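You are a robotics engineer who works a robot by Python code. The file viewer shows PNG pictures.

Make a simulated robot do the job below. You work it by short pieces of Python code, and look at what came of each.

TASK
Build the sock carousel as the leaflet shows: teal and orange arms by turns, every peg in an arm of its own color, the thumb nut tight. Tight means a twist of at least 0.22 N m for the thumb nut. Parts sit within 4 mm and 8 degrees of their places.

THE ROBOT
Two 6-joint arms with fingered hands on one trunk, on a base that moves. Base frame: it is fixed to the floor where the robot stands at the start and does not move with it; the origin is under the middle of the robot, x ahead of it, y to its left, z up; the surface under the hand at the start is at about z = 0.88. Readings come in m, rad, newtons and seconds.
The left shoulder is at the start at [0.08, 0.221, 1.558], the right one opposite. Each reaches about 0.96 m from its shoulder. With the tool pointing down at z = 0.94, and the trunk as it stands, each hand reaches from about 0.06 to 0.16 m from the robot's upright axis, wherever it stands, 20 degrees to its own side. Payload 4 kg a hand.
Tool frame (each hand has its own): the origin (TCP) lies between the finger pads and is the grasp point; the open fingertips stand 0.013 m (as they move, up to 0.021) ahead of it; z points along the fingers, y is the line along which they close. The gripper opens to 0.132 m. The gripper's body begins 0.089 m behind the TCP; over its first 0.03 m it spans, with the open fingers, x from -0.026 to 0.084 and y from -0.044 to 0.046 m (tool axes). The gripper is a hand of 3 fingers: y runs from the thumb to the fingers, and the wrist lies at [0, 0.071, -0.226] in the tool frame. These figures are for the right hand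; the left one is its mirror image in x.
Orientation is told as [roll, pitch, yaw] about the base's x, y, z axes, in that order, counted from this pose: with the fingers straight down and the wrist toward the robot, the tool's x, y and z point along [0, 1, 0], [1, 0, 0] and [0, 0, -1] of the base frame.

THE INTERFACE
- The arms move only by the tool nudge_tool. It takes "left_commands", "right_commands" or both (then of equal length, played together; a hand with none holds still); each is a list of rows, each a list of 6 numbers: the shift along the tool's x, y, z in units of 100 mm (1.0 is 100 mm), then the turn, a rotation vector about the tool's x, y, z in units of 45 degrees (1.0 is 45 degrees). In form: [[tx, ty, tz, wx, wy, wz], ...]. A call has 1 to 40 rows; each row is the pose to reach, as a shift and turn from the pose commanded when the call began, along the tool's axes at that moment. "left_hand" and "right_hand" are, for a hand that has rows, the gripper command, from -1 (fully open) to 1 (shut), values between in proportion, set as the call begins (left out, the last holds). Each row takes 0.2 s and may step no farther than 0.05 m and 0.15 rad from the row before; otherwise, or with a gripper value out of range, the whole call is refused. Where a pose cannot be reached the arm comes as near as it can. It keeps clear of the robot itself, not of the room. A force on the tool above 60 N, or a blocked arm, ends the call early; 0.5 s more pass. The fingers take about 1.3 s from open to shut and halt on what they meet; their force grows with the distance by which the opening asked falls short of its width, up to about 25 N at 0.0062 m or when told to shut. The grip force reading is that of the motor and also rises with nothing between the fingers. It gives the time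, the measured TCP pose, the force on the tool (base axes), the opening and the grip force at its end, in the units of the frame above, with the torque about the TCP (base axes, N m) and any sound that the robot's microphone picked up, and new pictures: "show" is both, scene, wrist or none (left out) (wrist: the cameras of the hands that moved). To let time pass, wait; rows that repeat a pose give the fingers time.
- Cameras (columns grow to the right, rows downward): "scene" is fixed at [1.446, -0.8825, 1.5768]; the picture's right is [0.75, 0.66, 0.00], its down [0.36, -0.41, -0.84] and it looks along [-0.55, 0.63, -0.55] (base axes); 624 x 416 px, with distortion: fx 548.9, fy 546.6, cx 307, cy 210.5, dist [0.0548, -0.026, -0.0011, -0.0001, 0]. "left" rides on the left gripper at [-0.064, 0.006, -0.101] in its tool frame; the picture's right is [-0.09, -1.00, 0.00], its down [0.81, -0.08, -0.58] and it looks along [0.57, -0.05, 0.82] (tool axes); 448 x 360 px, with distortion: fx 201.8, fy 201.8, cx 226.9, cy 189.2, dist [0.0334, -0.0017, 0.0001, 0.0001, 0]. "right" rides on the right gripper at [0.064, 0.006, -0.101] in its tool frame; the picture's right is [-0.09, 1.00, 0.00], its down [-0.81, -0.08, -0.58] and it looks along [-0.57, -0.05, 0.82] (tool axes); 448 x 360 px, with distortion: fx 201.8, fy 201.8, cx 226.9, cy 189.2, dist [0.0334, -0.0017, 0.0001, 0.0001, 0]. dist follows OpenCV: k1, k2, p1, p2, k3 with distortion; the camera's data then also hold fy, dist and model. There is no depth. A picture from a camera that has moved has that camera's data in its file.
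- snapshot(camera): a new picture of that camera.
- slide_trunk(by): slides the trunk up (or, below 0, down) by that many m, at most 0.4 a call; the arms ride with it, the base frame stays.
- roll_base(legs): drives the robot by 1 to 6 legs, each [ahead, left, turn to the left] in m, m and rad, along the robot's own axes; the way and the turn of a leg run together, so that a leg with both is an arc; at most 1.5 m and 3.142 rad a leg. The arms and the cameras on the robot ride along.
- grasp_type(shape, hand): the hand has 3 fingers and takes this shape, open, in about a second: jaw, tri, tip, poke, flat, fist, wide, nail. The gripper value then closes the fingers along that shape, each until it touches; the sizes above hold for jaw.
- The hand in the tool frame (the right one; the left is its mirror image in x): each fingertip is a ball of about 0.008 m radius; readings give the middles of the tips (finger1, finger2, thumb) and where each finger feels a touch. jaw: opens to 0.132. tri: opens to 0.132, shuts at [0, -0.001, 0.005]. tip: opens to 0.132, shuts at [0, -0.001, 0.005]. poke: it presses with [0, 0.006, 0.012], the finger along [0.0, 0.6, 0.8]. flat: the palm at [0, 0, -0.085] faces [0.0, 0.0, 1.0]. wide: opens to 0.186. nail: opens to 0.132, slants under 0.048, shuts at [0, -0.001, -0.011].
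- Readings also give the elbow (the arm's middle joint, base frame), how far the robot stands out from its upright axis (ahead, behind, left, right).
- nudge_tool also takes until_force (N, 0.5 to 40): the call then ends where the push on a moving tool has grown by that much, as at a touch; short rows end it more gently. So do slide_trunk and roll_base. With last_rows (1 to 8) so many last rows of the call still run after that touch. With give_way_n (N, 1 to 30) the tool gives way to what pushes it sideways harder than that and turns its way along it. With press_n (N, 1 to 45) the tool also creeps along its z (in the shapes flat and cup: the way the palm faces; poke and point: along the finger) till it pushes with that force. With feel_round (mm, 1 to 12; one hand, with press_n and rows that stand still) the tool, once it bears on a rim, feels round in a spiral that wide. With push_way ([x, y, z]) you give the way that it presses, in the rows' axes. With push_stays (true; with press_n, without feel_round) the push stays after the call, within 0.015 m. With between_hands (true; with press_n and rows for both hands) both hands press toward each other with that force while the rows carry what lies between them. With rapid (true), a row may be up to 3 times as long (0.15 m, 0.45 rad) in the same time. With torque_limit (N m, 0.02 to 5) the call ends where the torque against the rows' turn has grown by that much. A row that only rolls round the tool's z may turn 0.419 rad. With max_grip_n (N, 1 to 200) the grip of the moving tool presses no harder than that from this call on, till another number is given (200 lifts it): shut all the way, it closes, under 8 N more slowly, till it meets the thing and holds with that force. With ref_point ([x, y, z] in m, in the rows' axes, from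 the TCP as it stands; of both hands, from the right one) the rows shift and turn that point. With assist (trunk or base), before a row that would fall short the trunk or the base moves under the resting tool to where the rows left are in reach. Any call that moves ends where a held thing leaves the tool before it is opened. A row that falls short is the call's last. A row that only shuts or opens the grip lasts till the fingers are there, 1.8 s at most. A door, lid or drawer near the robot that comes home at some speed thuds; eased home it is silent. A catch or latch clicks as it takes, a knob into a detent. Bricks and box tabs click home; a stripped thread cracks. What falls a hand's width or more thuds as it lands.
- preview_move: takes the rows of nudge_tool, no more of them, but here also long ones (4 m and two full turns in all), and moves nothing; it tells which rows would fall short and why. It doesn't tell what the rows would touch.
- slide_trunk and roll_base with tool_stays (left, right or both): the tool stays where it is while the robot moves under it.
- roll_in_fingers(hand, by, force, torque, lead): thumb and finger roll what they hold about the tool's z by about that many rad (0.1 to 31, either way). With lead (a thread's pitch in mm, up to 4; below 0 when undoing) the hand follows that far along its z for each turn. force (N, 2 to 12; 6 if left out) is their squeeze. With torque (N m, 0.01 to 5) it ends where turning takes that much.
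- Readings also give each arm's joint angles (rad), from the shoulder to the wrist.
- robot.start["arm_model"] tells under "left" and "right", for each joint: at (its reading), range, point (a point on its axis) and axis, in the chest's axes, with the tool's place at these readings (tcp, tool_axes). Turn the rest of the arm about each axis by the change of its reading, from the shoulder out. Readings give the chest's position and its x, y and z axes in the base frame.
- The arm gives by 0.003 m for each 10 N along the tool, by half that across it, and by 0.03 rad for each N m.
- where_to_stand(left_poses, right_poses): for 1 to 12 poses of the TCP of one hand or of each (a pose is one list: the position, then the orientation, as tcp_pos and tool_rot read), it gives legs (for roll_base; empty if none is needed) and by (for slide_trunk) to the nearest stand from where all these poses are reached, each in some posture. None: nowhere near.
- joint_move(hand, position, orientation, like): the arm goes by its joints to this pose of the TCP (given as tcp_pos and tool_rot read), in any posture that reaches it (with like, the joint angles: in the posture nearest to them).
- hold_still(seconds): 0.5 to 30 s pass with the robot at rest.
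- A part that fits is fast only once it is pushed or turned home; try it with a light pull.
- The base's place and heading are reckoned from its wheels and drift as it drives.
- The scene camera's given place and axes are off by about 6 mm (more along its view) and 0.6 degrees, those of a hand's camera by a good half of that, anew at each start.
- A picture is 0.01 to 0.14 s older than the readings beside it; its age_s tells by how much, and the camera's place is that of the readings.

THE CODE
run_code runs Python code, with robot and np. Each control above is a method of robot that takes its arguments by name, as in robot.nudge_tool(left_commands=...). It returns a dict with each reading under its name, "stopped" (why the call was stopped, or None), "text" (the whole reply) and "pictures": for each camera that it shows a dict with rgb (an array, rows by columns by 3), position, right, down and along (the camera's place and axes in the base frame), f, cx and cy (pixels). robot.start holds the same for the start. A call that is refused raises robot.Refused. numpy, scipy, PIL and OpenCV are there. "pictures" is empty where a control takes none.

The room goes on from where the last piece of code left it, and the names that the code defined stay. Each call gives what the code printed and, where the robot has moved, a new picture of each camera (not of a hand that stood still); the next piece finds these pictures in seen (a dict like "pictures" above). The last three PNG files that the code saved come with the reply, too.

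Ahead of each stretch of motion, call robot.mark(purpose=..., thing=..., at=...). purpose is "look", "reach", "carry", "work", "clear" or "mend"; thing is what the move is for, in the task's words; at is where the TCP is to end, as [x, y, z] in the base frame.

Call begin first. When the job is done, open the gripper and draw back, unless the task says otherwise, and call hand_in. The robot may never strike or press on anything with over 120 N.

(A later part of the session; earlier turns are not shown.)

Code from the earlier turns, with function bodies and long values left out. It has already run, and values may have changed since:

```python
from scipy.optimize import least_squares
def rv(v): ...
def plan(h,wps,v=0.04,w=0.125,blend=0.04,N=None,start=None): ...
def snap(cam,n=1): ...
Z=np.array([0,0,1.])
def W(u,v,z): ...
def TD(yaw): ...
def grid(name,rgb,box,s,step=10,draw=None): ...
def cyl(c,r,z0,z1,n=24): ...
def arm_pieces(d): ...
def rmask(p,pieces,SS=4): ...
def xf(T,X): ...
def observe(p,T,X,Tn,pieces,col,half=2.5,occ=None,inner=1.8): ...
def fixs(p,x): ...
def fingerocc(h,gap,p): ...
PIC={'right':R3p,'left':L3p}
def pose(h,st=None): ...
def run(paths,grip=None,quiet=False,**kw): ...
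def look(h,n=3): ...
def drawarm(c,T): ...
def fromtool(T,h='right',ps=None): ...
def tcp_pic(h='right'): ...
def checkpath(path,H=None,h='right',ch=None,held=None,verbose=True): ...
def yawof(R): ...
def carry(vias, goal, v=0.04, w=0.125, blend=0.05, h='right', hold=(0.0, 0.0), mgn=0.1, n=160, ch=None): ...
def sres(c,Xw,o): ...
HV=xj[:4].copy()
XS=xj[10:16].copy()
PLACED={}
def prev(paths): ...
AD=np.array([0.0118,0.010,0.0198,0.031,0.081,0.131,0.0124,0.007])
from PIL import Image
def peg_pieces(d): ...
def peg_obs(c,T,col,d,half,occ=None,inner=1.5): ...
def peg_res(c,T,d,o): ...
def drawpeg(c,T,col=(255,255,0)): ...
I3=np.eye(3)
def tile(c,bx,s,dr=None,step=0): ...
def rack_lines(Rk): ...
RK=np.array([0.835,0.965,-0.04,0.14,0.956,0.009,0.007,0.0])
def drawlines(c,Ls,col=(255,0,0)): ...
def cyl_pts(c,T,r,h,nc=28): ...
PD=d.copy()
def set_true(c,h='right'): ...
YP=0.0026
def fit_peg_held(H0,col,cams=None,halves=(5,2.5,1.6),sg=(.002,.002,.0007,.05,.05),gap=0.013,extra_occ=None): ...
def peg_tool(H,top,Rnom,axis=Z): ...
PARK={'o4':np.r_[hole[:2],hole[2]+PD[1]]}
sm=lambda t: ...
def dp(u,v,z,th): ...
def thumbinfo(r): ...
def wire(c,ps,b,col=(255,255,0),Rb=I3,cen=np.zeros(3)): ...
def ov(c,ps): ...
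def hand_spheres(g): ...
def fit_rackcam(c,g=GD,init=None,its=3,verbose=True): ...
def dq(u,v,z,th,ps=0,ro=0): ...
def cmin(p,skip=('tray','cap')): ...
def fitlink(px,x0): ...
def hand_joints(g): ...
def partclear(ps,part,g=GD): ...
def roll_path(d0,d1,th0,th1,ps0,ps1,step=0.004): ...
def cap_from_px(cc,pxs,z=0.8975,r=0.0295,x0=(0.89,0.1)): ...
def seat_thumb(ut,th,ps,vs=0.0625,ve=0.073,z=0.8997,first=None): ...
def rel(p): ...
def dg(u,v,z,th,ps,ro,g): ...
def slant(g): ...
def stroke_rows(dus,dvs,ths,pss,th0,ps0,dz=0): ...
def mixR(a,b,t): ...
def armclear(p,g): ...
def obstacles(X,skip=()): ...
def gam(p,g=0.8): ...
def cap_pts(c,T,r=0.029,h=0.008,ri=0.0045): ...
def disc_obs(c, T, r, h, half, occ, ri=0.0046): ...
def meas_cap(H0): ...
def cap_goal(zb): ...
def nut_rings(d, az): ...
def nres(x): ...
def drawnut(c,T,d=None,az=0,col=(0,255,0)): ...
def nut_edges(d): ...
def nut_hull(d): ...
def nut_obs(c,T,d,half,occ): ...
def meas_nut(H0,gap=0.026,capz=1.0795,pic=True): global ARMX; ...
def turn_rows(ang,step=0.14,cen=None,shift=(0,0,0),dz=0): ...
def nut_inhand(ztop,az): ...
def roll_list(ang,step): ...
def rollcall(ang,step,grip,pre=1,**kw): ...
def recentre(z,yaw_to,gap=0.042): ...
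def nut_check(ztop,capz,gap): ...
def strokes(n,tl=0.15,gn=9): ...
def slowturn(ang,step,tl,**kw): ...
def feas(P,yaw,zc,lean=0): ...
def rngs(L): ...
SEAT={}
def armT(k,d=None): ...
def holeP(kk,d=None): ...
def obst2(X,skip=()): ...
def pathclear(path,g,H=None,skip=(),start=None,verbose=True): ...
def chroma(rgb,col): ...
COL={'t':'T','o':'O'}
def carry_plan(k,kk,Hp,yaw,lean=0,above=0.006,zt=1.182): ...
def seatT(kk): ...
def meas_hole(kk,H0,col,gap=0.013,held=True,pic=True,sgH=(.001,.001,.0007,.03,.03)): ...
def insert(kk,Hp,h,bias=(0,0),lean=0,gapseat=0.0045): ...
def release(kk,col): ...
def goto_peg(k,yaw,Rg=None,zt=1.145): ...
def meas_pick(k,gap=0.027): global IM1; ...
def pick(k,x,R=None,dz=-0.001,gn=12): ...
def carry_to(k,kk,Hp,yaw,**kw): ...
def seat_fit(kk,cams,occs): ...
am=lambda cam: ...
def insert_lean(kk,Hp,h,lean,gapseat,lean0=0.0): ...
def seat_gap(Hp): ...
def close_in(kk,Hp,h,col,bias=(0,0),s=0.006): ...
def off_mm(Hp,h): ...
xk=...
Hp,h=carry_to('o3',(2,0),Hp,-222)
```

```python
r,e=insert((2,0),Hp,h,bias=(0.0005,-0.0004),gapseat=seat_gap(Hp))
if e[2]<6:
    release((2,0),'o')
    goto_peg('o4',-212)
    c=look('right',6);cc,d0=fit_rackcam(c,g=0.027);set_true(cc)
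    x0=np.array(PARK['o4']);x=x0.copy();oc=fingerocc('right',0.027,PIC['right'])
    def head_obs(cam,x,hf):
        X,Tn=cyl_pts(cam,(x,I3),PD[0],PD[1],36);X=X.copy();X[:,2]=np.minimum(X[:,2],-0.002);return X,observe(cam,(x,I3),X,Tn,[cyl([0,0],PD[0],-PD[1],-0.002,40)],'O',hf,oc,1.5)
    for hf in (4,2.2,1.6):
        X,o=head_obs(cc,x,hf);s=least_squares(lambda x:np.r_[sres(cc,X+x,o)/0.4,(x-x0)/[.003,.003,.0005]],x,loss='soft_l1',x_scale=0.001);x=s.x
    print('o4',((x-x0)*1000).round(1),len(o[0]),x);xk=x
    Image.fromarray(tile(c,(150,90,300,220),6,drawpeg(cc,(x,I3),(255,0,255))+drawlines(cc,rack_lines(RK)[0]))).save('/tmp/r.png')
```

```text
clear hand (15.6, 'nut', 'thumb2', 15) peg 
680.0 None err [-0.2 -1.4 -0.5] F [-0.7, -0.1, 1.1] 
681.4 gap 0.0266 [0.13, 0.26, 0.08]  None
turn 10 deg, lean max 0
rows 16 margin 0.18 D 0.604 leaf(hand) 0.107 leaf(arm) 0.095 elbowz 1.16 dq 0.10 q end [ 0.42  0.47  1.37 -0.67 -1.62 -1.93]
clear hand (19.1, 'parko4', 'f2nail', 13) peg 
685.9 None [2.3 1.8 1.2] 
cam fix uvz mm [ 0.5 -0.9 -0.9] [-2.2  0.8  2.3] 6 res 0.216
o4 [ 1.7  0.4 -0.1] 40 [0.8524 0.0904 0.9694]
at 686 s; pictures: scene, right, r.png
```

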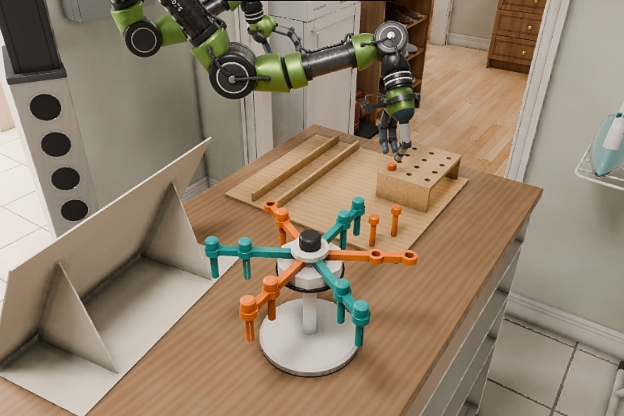

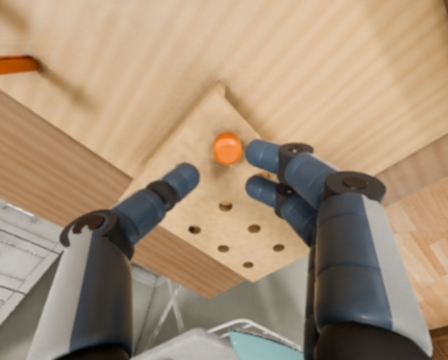

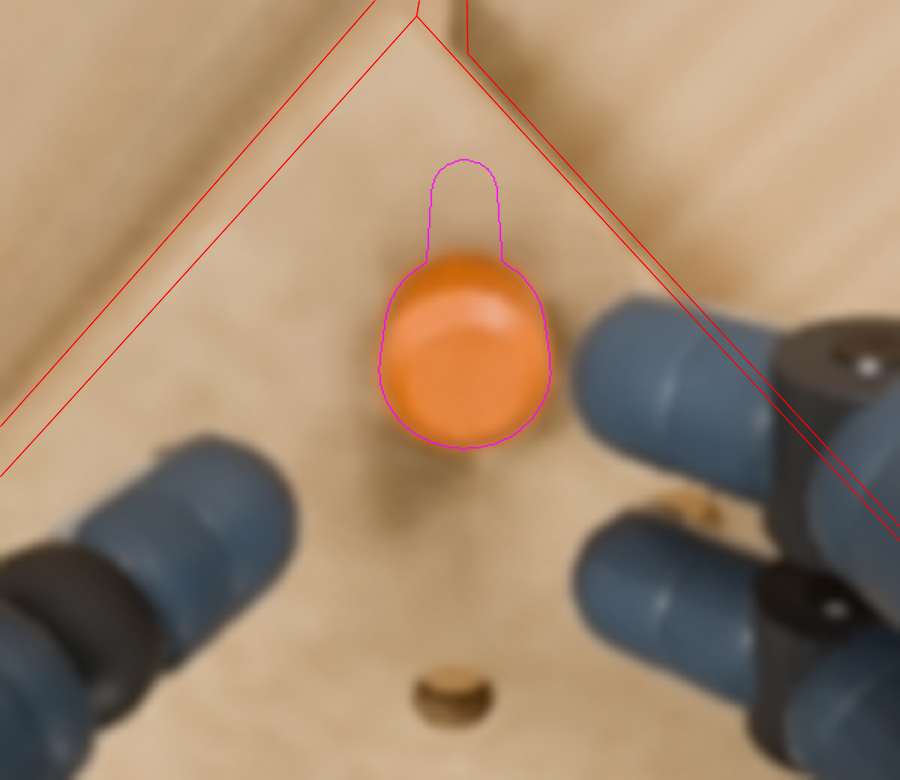

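```python
P0,R0_=pose('right');R=TD(yawof(R0_));Pg=xk+Z*0.0002-R@[0,YP-0.0005,0]
path=plan('right',[(Pg+Z*0.016,R),(Pg,R)],v=0.009,blend=0.004)
r=run({'right':path},until_force=2.5,quiet=True);e=(pose('right')[0]-Pg)*1000;print(r['clock'],r['stopped'],e.round(1),r.get('right_touch'))
assert np.abs(e).max()<3.2
r=run({'right':[pose('right')]*2},grip={'right':1},max_grip_n=9,quiet=True);print(r['clock'],'gap',r['right_finger_gap'],'gf',r['right_gripper_force'],'F',r['right_mean force'],r.get('right_touch'),r['right_fingertips'])
look('right',6);tc=tcp_pic();P,R=pose('right');Hp=(np.array([0,0.0026,(R.T@(xk-P))[2]]),R.T@I3)
Image.fromarray(tile(tc,(175,110,275,210),6,drawpeg(tc,Hp,(255,0,255)))).save('/tmp/r.png');print(Hp[0])
```

```text
687.6 None [-0.5  1.2  0.9] None
689.0 gap 0.0122 gf 8.8 F [0.05, -0.11, 0.32] [[0.0071, 0.0113, 0.0045], [-0.008, 0.0118, 0.0052], [0.0001, -0.006, 0.0038]] [[0.0117, 0.0145, 0.0055], [-0.0118, 0.0162, 0.0053], [0.0002, -0.0126, 0.004]]
[0.     0.0026 0.0009]
at 689 s; pictures: scene, right, r.png
```

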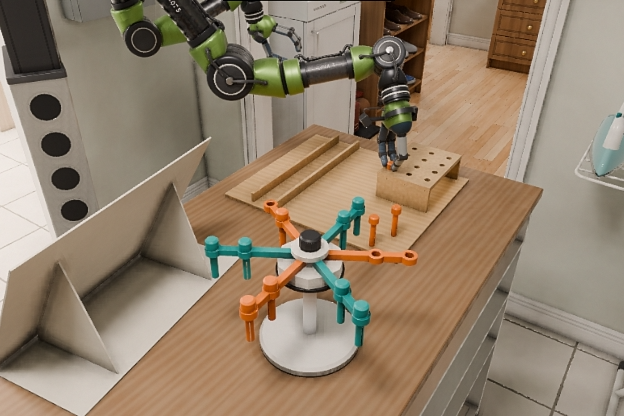

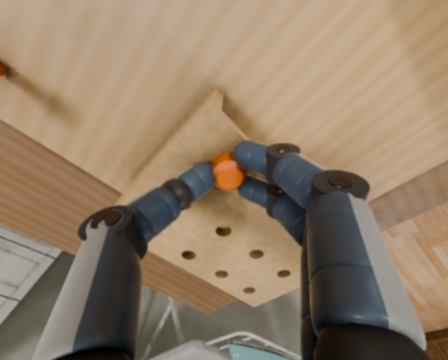

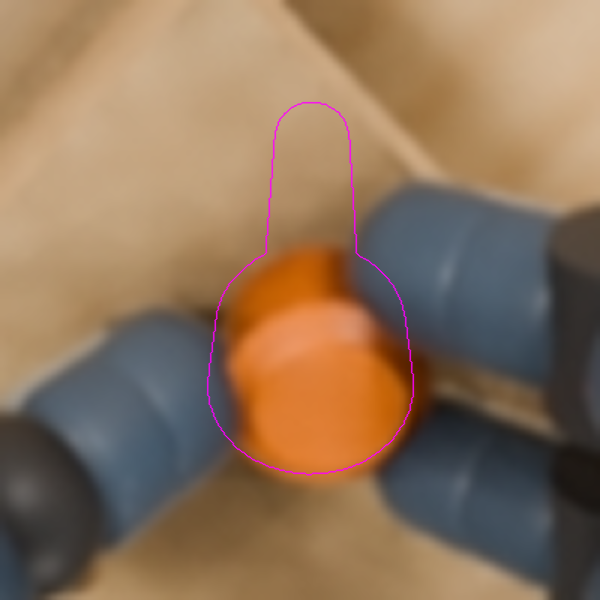

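```python
P0,R0_=pose('right');robot.mark(purpose='carry',thing='orange peg',at=[float(v) for v in holeP((2,1))+Z*0.018])
r=run({'right':plan('right',[(P0+Z*0.075,R0_)],v=0.014)},quiet=True);print(r['clock'],r['stopped'],r['right_ft_force'],r['right_finger_gap'],r.get('heard',''))
assert not r['stopped']
look('right',6);Hp=fit_peg_held((np.array([0,0.004,0.0]),Hp[1]),'O',halves=(8,5,2.5,1.6),sg=(.002,.002,.0007,.08,.08));tc=tcp_pic()
Image.fromarray(tile(tc,(175,110,275,210),6,drawpeg(tc,Hp,(255,0,255)))).save('/tmp/r.png')
```

```text
690.9 None [-0.2, -0.1, -0.8] 0.0121 
held peg top [-0.2  4.2 -0.2] tip [ 0.8  1.  72.5] n 23 res 0.14
at 691 s; pictures: scene, right, r.png
```

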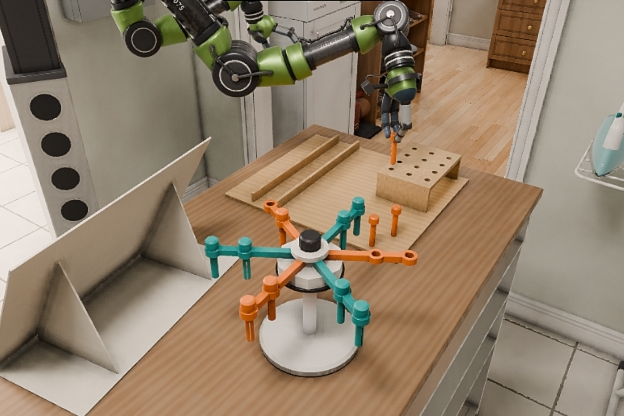

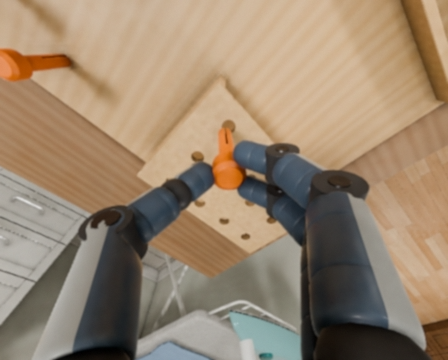

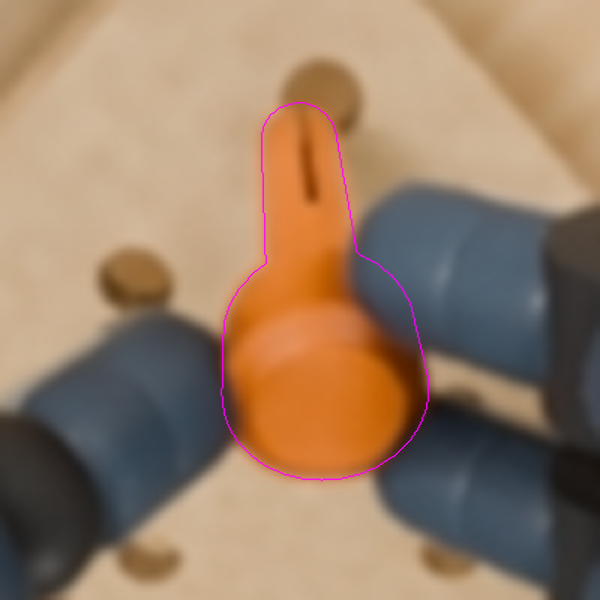

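```python
def carry_plan(k,kk,Hp,yaw,lean=0,above=0.007,zt=1.182,lift=0.10):
    P0,R0_=pose('right');h=holeP(kk);Rn_=TD(np.radians(yaw))
    goal=peg_tool(Hp,h+Z*(PD[4]+above),Rn_,Z)
    d=(goal[0]-P0)*[1,1,0];L=np.linalg.norm(d);d/=L
    vias=[P0+Z*lift,np.r_[(P0+d*min(0.12 if lift>0.05 else 0.25,0.4*L if lift>0.05 else 0.6*L))[:2],zt],np.r_[(goal[0]-d*0.02)[:2],zt]]
    path=carry(vias,goal,v=0.04,w=0.125,blend=0.035,hold=(0.05,0.03),mgn=0.08)
    ok=checkpath(path);cl=pathclear(path[:-1],0.013,Hp,skip=(k,'park'+k,('h',)+kk))
    return path,ok,cl,goal
Hp,h=carry_to('o4',(2,1),Hp,-220,lift=0.02)
```

```text
turn -8 deg, lean max 3
rows 14 margin 0.09 D 0.580 leaf(hand) 0.081 leaf(arm) 0.119 elbowz 1.15 dq 0.11 q end [ 1.28  0.36  2.03 -0.35 -1.8  -2.72]
clear hand (64.7, 's20', 'thumbnail', 12) peg (18.4, 'arms', 12)
694.1 None [-2.2 -0.5 -2.2] gap 0.0115 
n [12, 16] (43, 31) res 0.22 dtool [-0.3  0.2  1.3 -0.8 -0.6  0.2] dH [ -0.2  -0.3   0.2   0.4 -11.2] dhole [ 0.1 -0.2 -0.7]
  tip-hole mm [-1.9  0.7  6.6] axis at rim [-1.9  0.8] tilt deg [-0.3 -0.6]
at 694 s; pictures: scene, right, m.png
```

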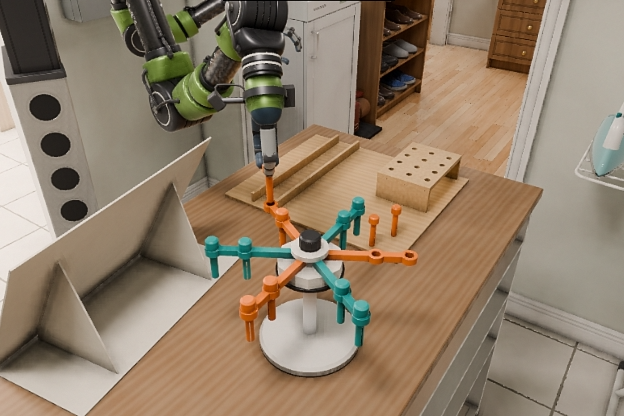

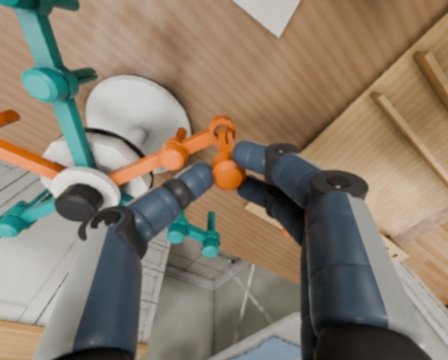

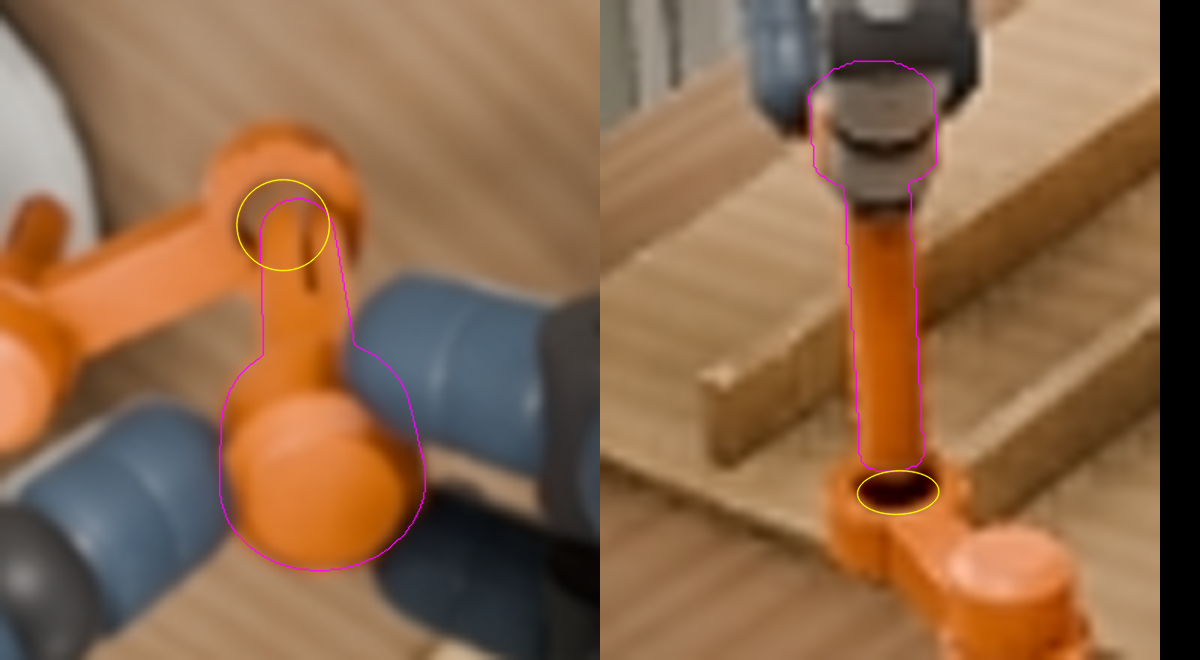

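```python
r,e=insert((2,1),Hp,h,gapseat=seat_gap(Hp))
if e[2]<6:
    release((2,1),'o')
    goto_peg('o5',-214)
    xk=meas_pick('o5')
```

```text
clear hand (6.5, 's20', 'thumb2', 15) peg 
697.8 None err [ 0.4 -1.2 -0.1] F [0.3, 0.4, 0.3] 
699.4 gap 0.0263 [-0.05, 0.09, -0.02]  None
turn 6 deg, lean max 0
rows 12 margin 0.20 D 0.585 leaf(hand) 0.073 leaf(arm) 0.109 elbowz 1.14 dq 0.09 q end [ 0.83  0.39  1.46 -0.55 -1.43 -2.24]
clear hand (16.8, 'o5', 'f2nail', 9) peg 
702.3 None [-2.2  0.7 -0.8] 
peg o5 cam d [-0.6 -1.3  0.4 -0.  -1.3 -0.3] d mm [0.8 0.6 0.6] n 46 res 0.16
at 702 s; pictures: scene, right, r.png
```

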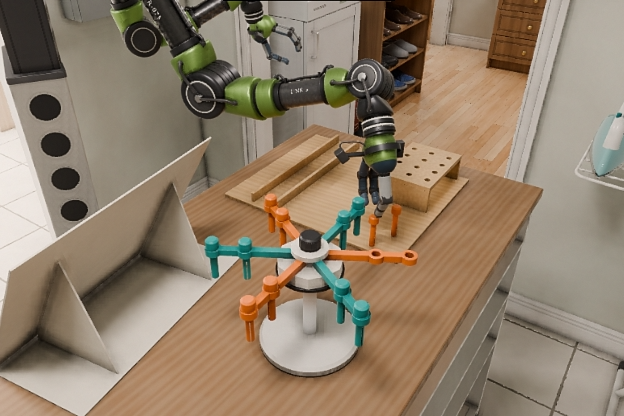

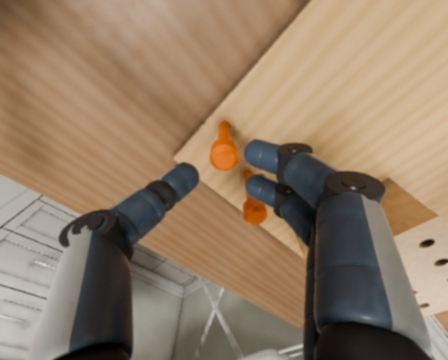

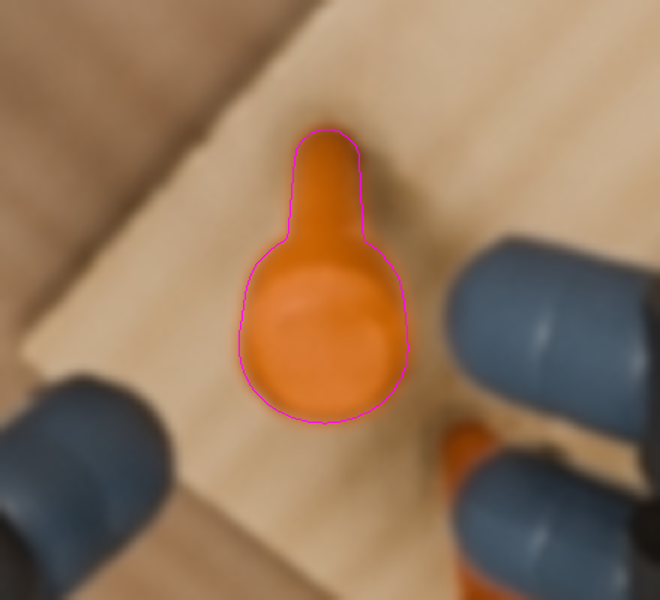

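```python
Hp=pick('o5',xk,dz=-0.0012,gn=9)
Hp,h=carry_to('o5',(0,1),Hp,-210)
```

```text
clear hand (25.5, 'o6', 'f22', 4) peg 
704.0 None [ 1.3  0.6 -0.9]
705.2 gap 0.0107 gf 6.0 F [0.02, -0.16, 0.3] [[0.0077, 0.0122, 0.0051], [-0.0071, 0.0078, 0.0057], [0.0017, -0.0082, 0.0041]]
held peg top [ 1.5  2.5 -2. ] tip [ 1.3  1.5 70.8] n 23 res 0.09
turn 4 deg, lean max 0
rows 13 margin 0.36 D 0.684 leaf(hand) 0.218 leaf(arm) 0.159 elbowz 1.16 dq 0.17 q end [ 1.19  0.99  0.85 -0.33 -1.24 -2.62]
clear hand (24.3, 'o6', 'f22', 0) peg (17.9, 'arms', 11)
708.8 None [-0.7  1.4  1.2] gap 0.0102 
n [13, 22] (55, 52) res 0.19 dtool [-0.2 -0.6 -0.2 -0.2 -1.2 -1.4] dH [ 0.3 -0.1 -0.7 -0.5  9.2] dhole [-0.1 -0.1 -0.5]
  tip-hole mm [-0.3  0.1  9.1] axis at rim [-0.3  0. ] tilt deg [-0.4  0.5]
at 709 s; pictures: scene, right, r.png, m.png
```

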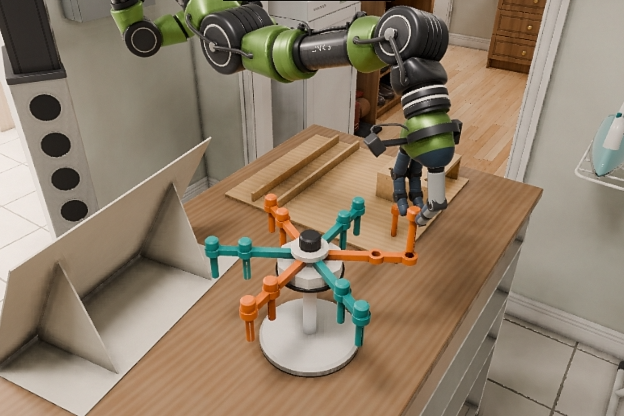

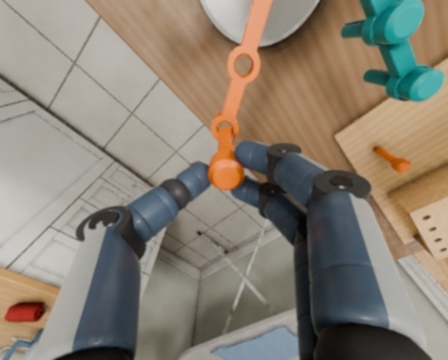

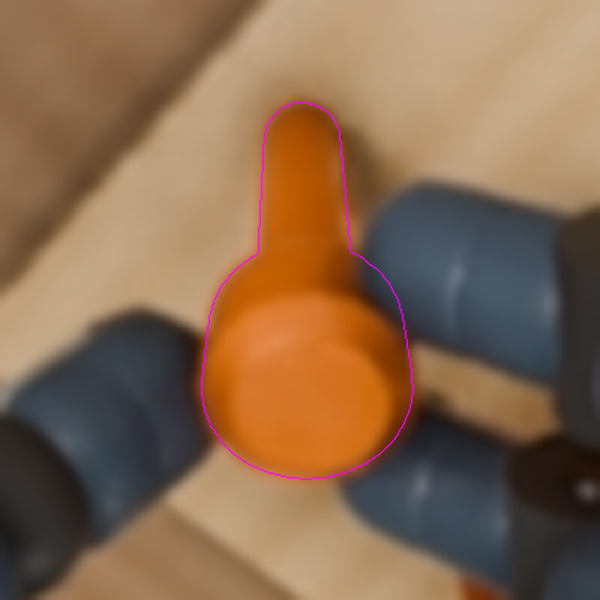

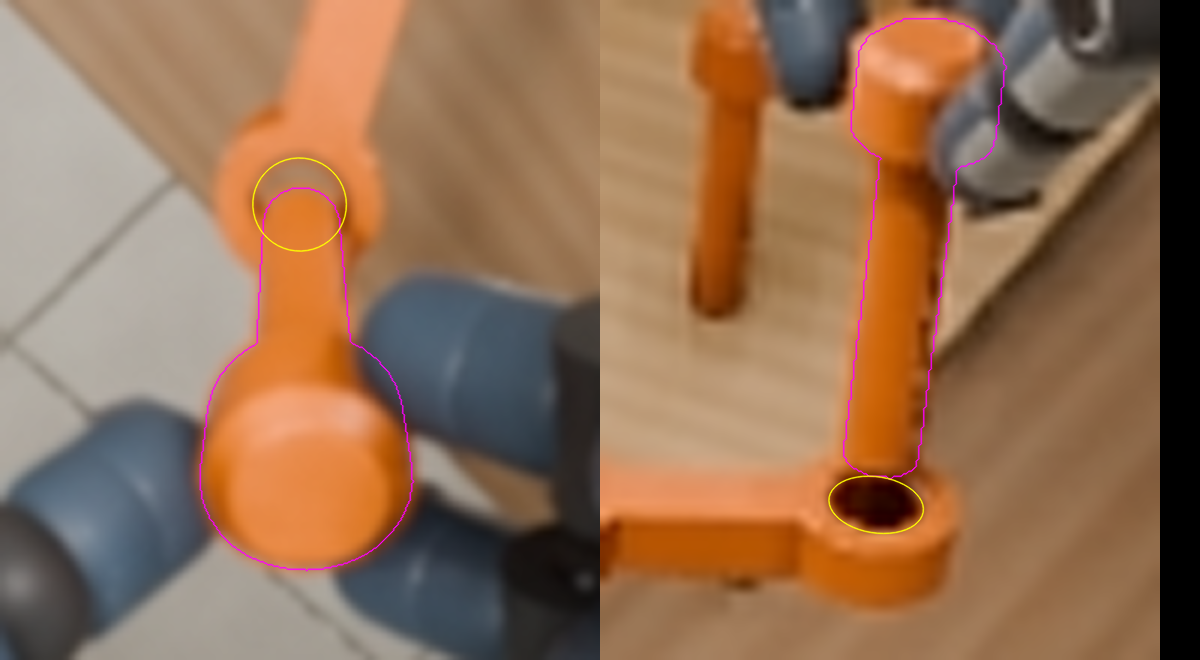

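```python
r,e=insert((0,1),Hp,h,gapseat=seat_gap(Hp))
if e[2]<6:
    release((0,1),'o')
    goto_peg('o6',-213)
    xk=meas_pick('o6')
```

```text
clear hand (71.2, 'nut', 'f11', 15) peg 
712.5 None err [ 1.3 -0.4 -0.7] F [-0.8, 1.0, -0.6] 
713.8 gap 0.0268 [-0.14, -0.16, -0.2]  None
turn -3 deg, lean max 0
rows 13 margin 0.40 D 0.692 leaf(hand) 0.259 leaf(arm) 0.161 elbowz 1.18 dq 0.16 q end [ 0.74  0.49  1.31 -0.58 -1.41 -2.15]
clear hand (16.8, 'o6', 'f1nail', 10) peg 
716.9 None [-2.4  0.9  1.8] 
peg o6 cam d [-0.2 -1.1  1.1  0.7  0.  -0.1] d mm [0.7 0.8 0.7] n 47 res 0.18
at 717 s; pictures: scene, right, r.png
```

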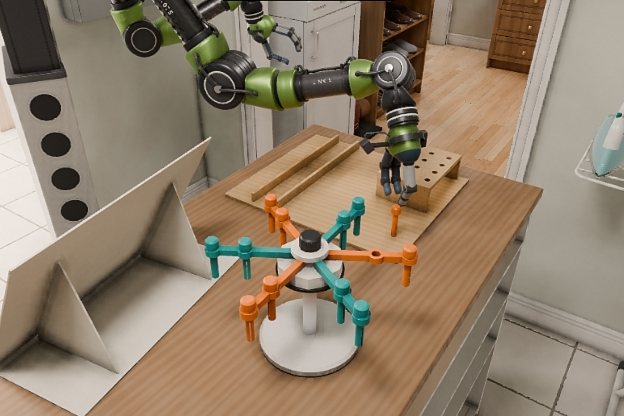

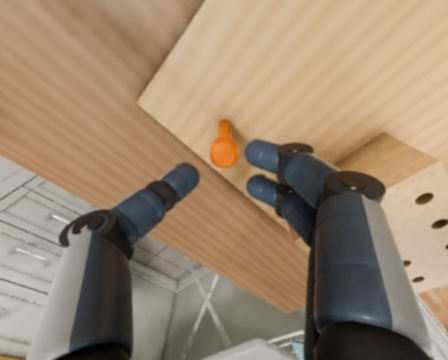

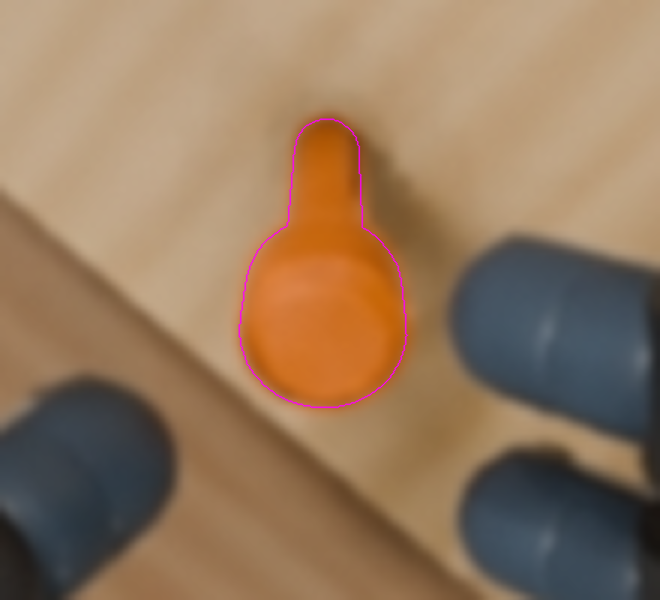

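```python
Hp=pick('o6',xk,dz=-0.0012,gn=9)
Hp,h=carry_to('o6',(0,0),Hp,-219)
```

```text
clear hand (83.1, 'plate', 'f21', 4) peg 
719.1 None [-0.1  0.2  0.1]
720.5 gap 0.0116 gf 9.0 F [-0.05, -0.21, 0.29] [[0.0069, 0.0105, 0.0048], [-0.0077, 0.01, 0.0045], [0.0021, -0.0064, 0.0043]]
held peg top [-1.   3.  -1.2] tip [ 0.2  0.1 71.5] n 25 res 0.27
turn -6 deg, lean max 0
rows 14 margin 0.31 D 0.653 leaf(hand) 0.259 leaf(arm) 0.150 elbowz 1.18 dq 0.10 q end [ 1.24  0.87  1.09 -0.35 -1.41 -2.56]
clear hand (66.8, 's01', 'thumbnail', 12) peg (17.8, 'arms', 12)
723.9 None [-0.5  0.9 -0.9] gap 0.0114 
n [5, 20] (38, 36) res 0.22 dtool [-0.1  0.8  0.4  0.5 -2.3  0.1] dH [ 0.2  0.1 -0.8  1.7 -4.6] dhole [ 0.1 -0.1 -0.3]
  tip-hole mm [-0.5  1.9  7.6] axis at rim [-0.5  1.9] tilt deg [-0.3 -0.2]
at 724 s; pictures: scene, right, r.png, m.png
```

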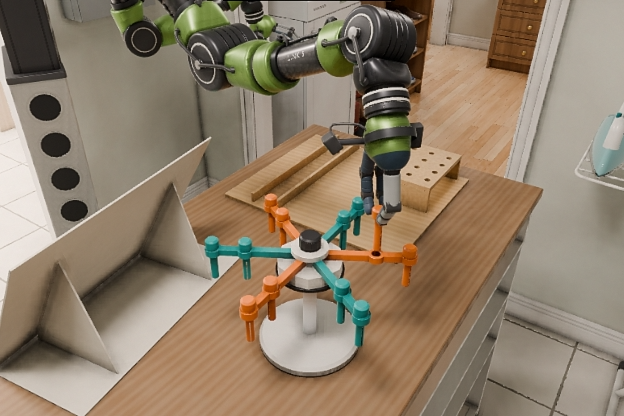

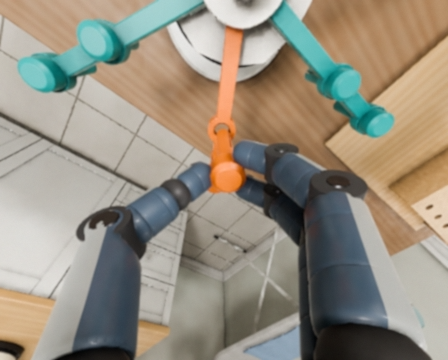

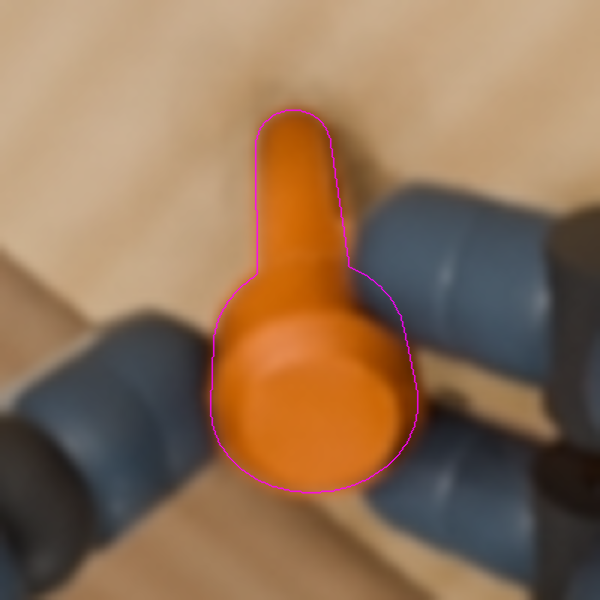

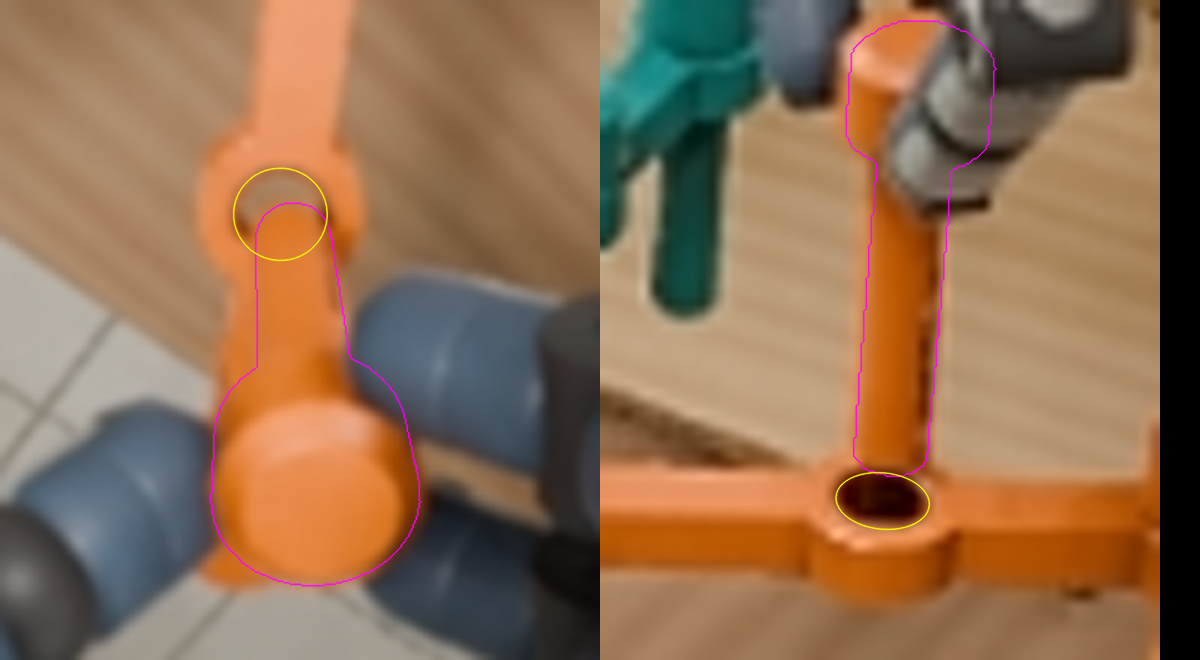

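```python
r,e=insert((0,0),Hp,h,gapseat=seat_gap(Hp))
if e[2]<6:
    release((0,0),'o')
    cchk=look('right',6)
    P0,R0_=pose('right');goal=(W(0.80,-0.17,1.17),TD(np.radians(-205)))
    path=carry([P0+Z*0.07,W(0.95,-0.33,1.175)],goal,v=0.04,blend=0.03,hold=(0.04,0.0));ok=checkpath(path)
    cl=pathclear(path[2:],0.06,start=path[1]);c0=pathclear(path[:2],0.04)
    print(ok,cl,c0,prev({'right':path}))
```

```text
clear hand (24.2, 'nut', 'f12', 15) peg 
727.5 None err [ 0.5 -0.8 -1.5] F [0.3, 1.3, -0.1] 
728.9 gap 0.0263 [-0.35, 0.23, 0.15]  None
turn 14 deg, lean max 4
rows 13 margin 0.05 D 0.664 leaf(hand) 0.198 leaf(arm) 0.133 elbowz 1.15 dq 0.16 q end [ 0.64  0.36  2.11 -0.61 -1.96 -2.55]
clear hand (46.5, 's00', 'thumb2', 0) peg 
clear hand (7.5, 's00', 'f22', 0) peg 
True 46.5 7.5 True
at 729 s; pictures: scene, right
```

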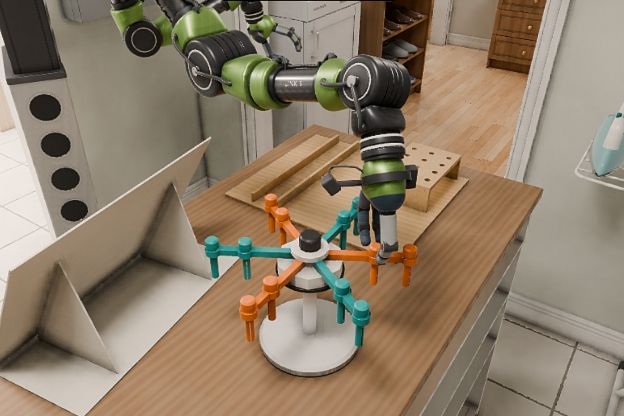

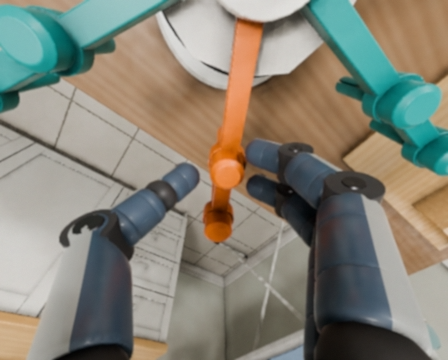

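```python
print(pathclear(path[2:],0.13,start=path[1]),pathclear(path[1:2],0.075,start=path[0]))
robot.mark(purpose='clear',thing='sock carousel',at=[float(v) for v in goal[0]])
r=run({'right':path},grip={'right':-1})
sp=fixs(snap('scene',16),XS)
grid('/tmp/s.png',sp['rgb'],(195,185,430,385),5,0)
pp=peg_pieces(PD);pcs=arm_pieces(AD);res={}
for kk,col in sorted(SEAT.items()):
    occ=rmask(sp,[xf(armT(k),v) for k in range(6) for v in pcs]+[xf(seatT(j),v) for j in SEAT if j!=kk for v in pp]+[cyl(HV[:2],0.053,1.03,1.06,24),cyl(HV[:2],0.017,1.079,1.101,24)])
    T0=seatT(kk);x=np.zeros(5);TT_=lambda x:(T0[0]+x[:3]-Z*PD[1]+rv([x[3],x[4],0])@(Z*PD[1]),rv([x[3],x[4],0]))
    for hf in (3,2,1.6):
        o=peg_obs(sp,TT_(x),COL[col],PD,hf,occ)
        if len(o[0])<4:break
        s=least_squares(lambda x:np.r_[peg_res(sp,TT_(x),PD,o)/0.4,x/[.001,.001,.005,.03,.03]],x,loss='soft_l1',x_scale=0.001);x=s.x
    res[kk]=TT_(x);print(kk,col,PLACED[kk[0]],'d mm',(x[:3]*1000).round(1),'tilt deg',np.degrees(x[3:]).round(1),len(o[0]))
grid('/tmp/m.png',sp['rgb'],(195,185,430,385),5,0,sum([drawpeg(sp,seatT(kk)) for kk in SEAT],[])+sum([drawarm(sp,armT(k)) for k in range(6)],[]))
```

```text
clear hand (47.3, 's10', 'f1nail', 0) peg 
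clear hand (31.9, 's00', 'f22', 0) peg 
47.3 31.9
t 732.7 stopped: None
  right [ 0.8153 -0.0693  1.1705] err mm [ 0.3 -0.9  0.5] rot [ 0.005 -0.005 -0.003] F [-0.1, -0.5, -0.8] M [0.0, 0.01, -0.01] gap 0.1314 gf 0.0 q [ 0.64  0.35  2.13 -0.61 -1.96 -2.55] zc 1.491
  {"right joints allow a turn about the tool's z of": [0.0, -0.524]}
(0, 0) o o d mm [-0.3 -0.2  1. ] tilt deg [ 0.2 -0.1] 42
(0, 1) o o d mm [-0.5 -0.2  1.3] tilt deg [-0.7 -0.8] 43
(1, 0) t t d mm [0.7 0.6 1.4] tilt deg [0.5 0.2] 28
(1, 1) t t d mm [-0.2 -0.1  1.2] tilt deg [ 0.3 -0. ] 42
(2, 0) o o d mm [-0.2 -0.1  1.9] tilt deg [ 1.3 -0.3] 19
(2, 1) o o d mm [0.4 0.4 1.6] tilt deg [-0.8 -0.5] 30
(3, 0) t t d mm [0.6 0.8 2.3] tilt deg [-0.6 -0.8] 45
(3, 1) t t d mm [0.2 0.3 2.2] tilt deg [-0.5 -0.3] 43
(4, 0) o o d mm [-0.  -0.   1.4] tilt deg [-0.5 -0.7] 27
(4, 1) o o d mm [0.3 0.4 2.7] tilt deg [-0.6 -0.6] 32
(5, 0) t t d mm [-0.7 -0.5  1.5] tilt deg [-0.8 -0.6] 27
(5, 1) t t d mm [-1.  -0.3  2.4] tilt deg [-0.  -0.1] 33
at 733 s; pictures: scene, right, s.png, m.png
```

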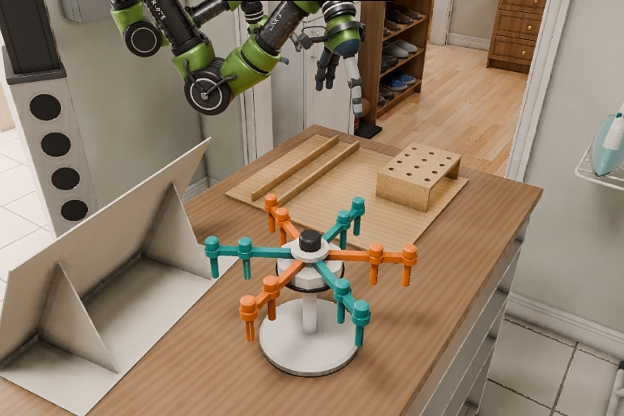

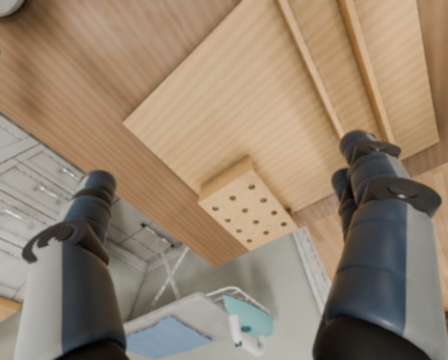

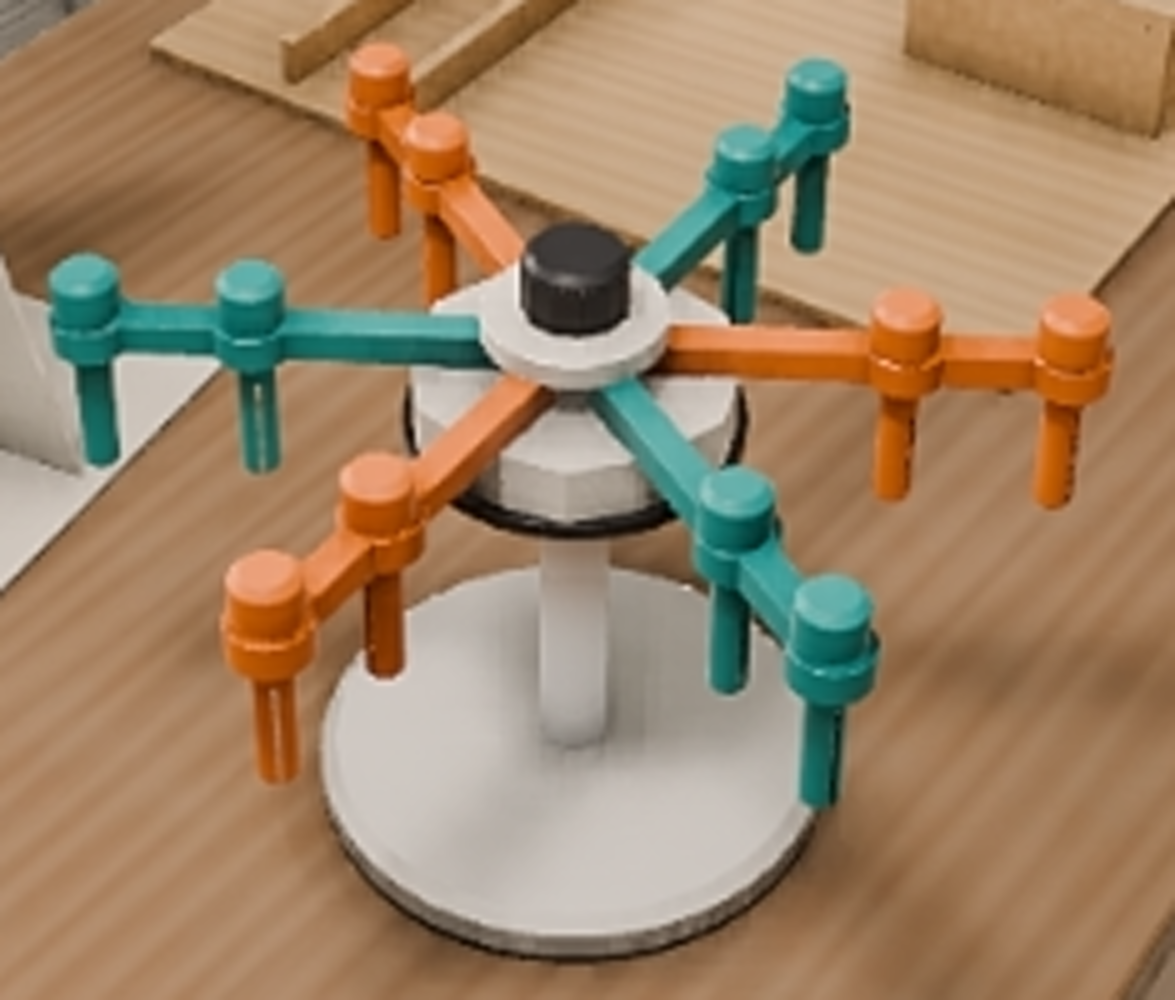

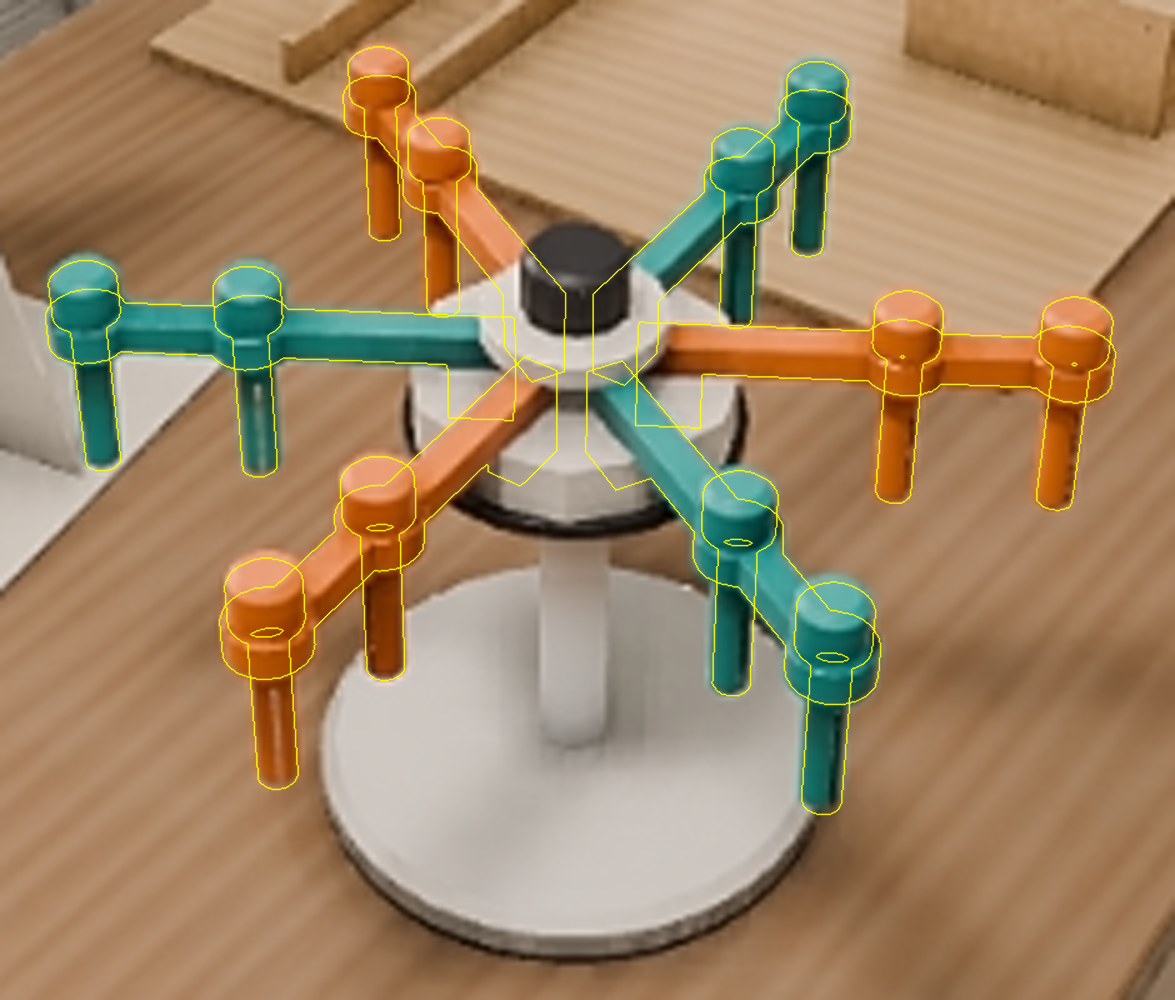

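Request:
hand_in()

```text
Handed in.
```

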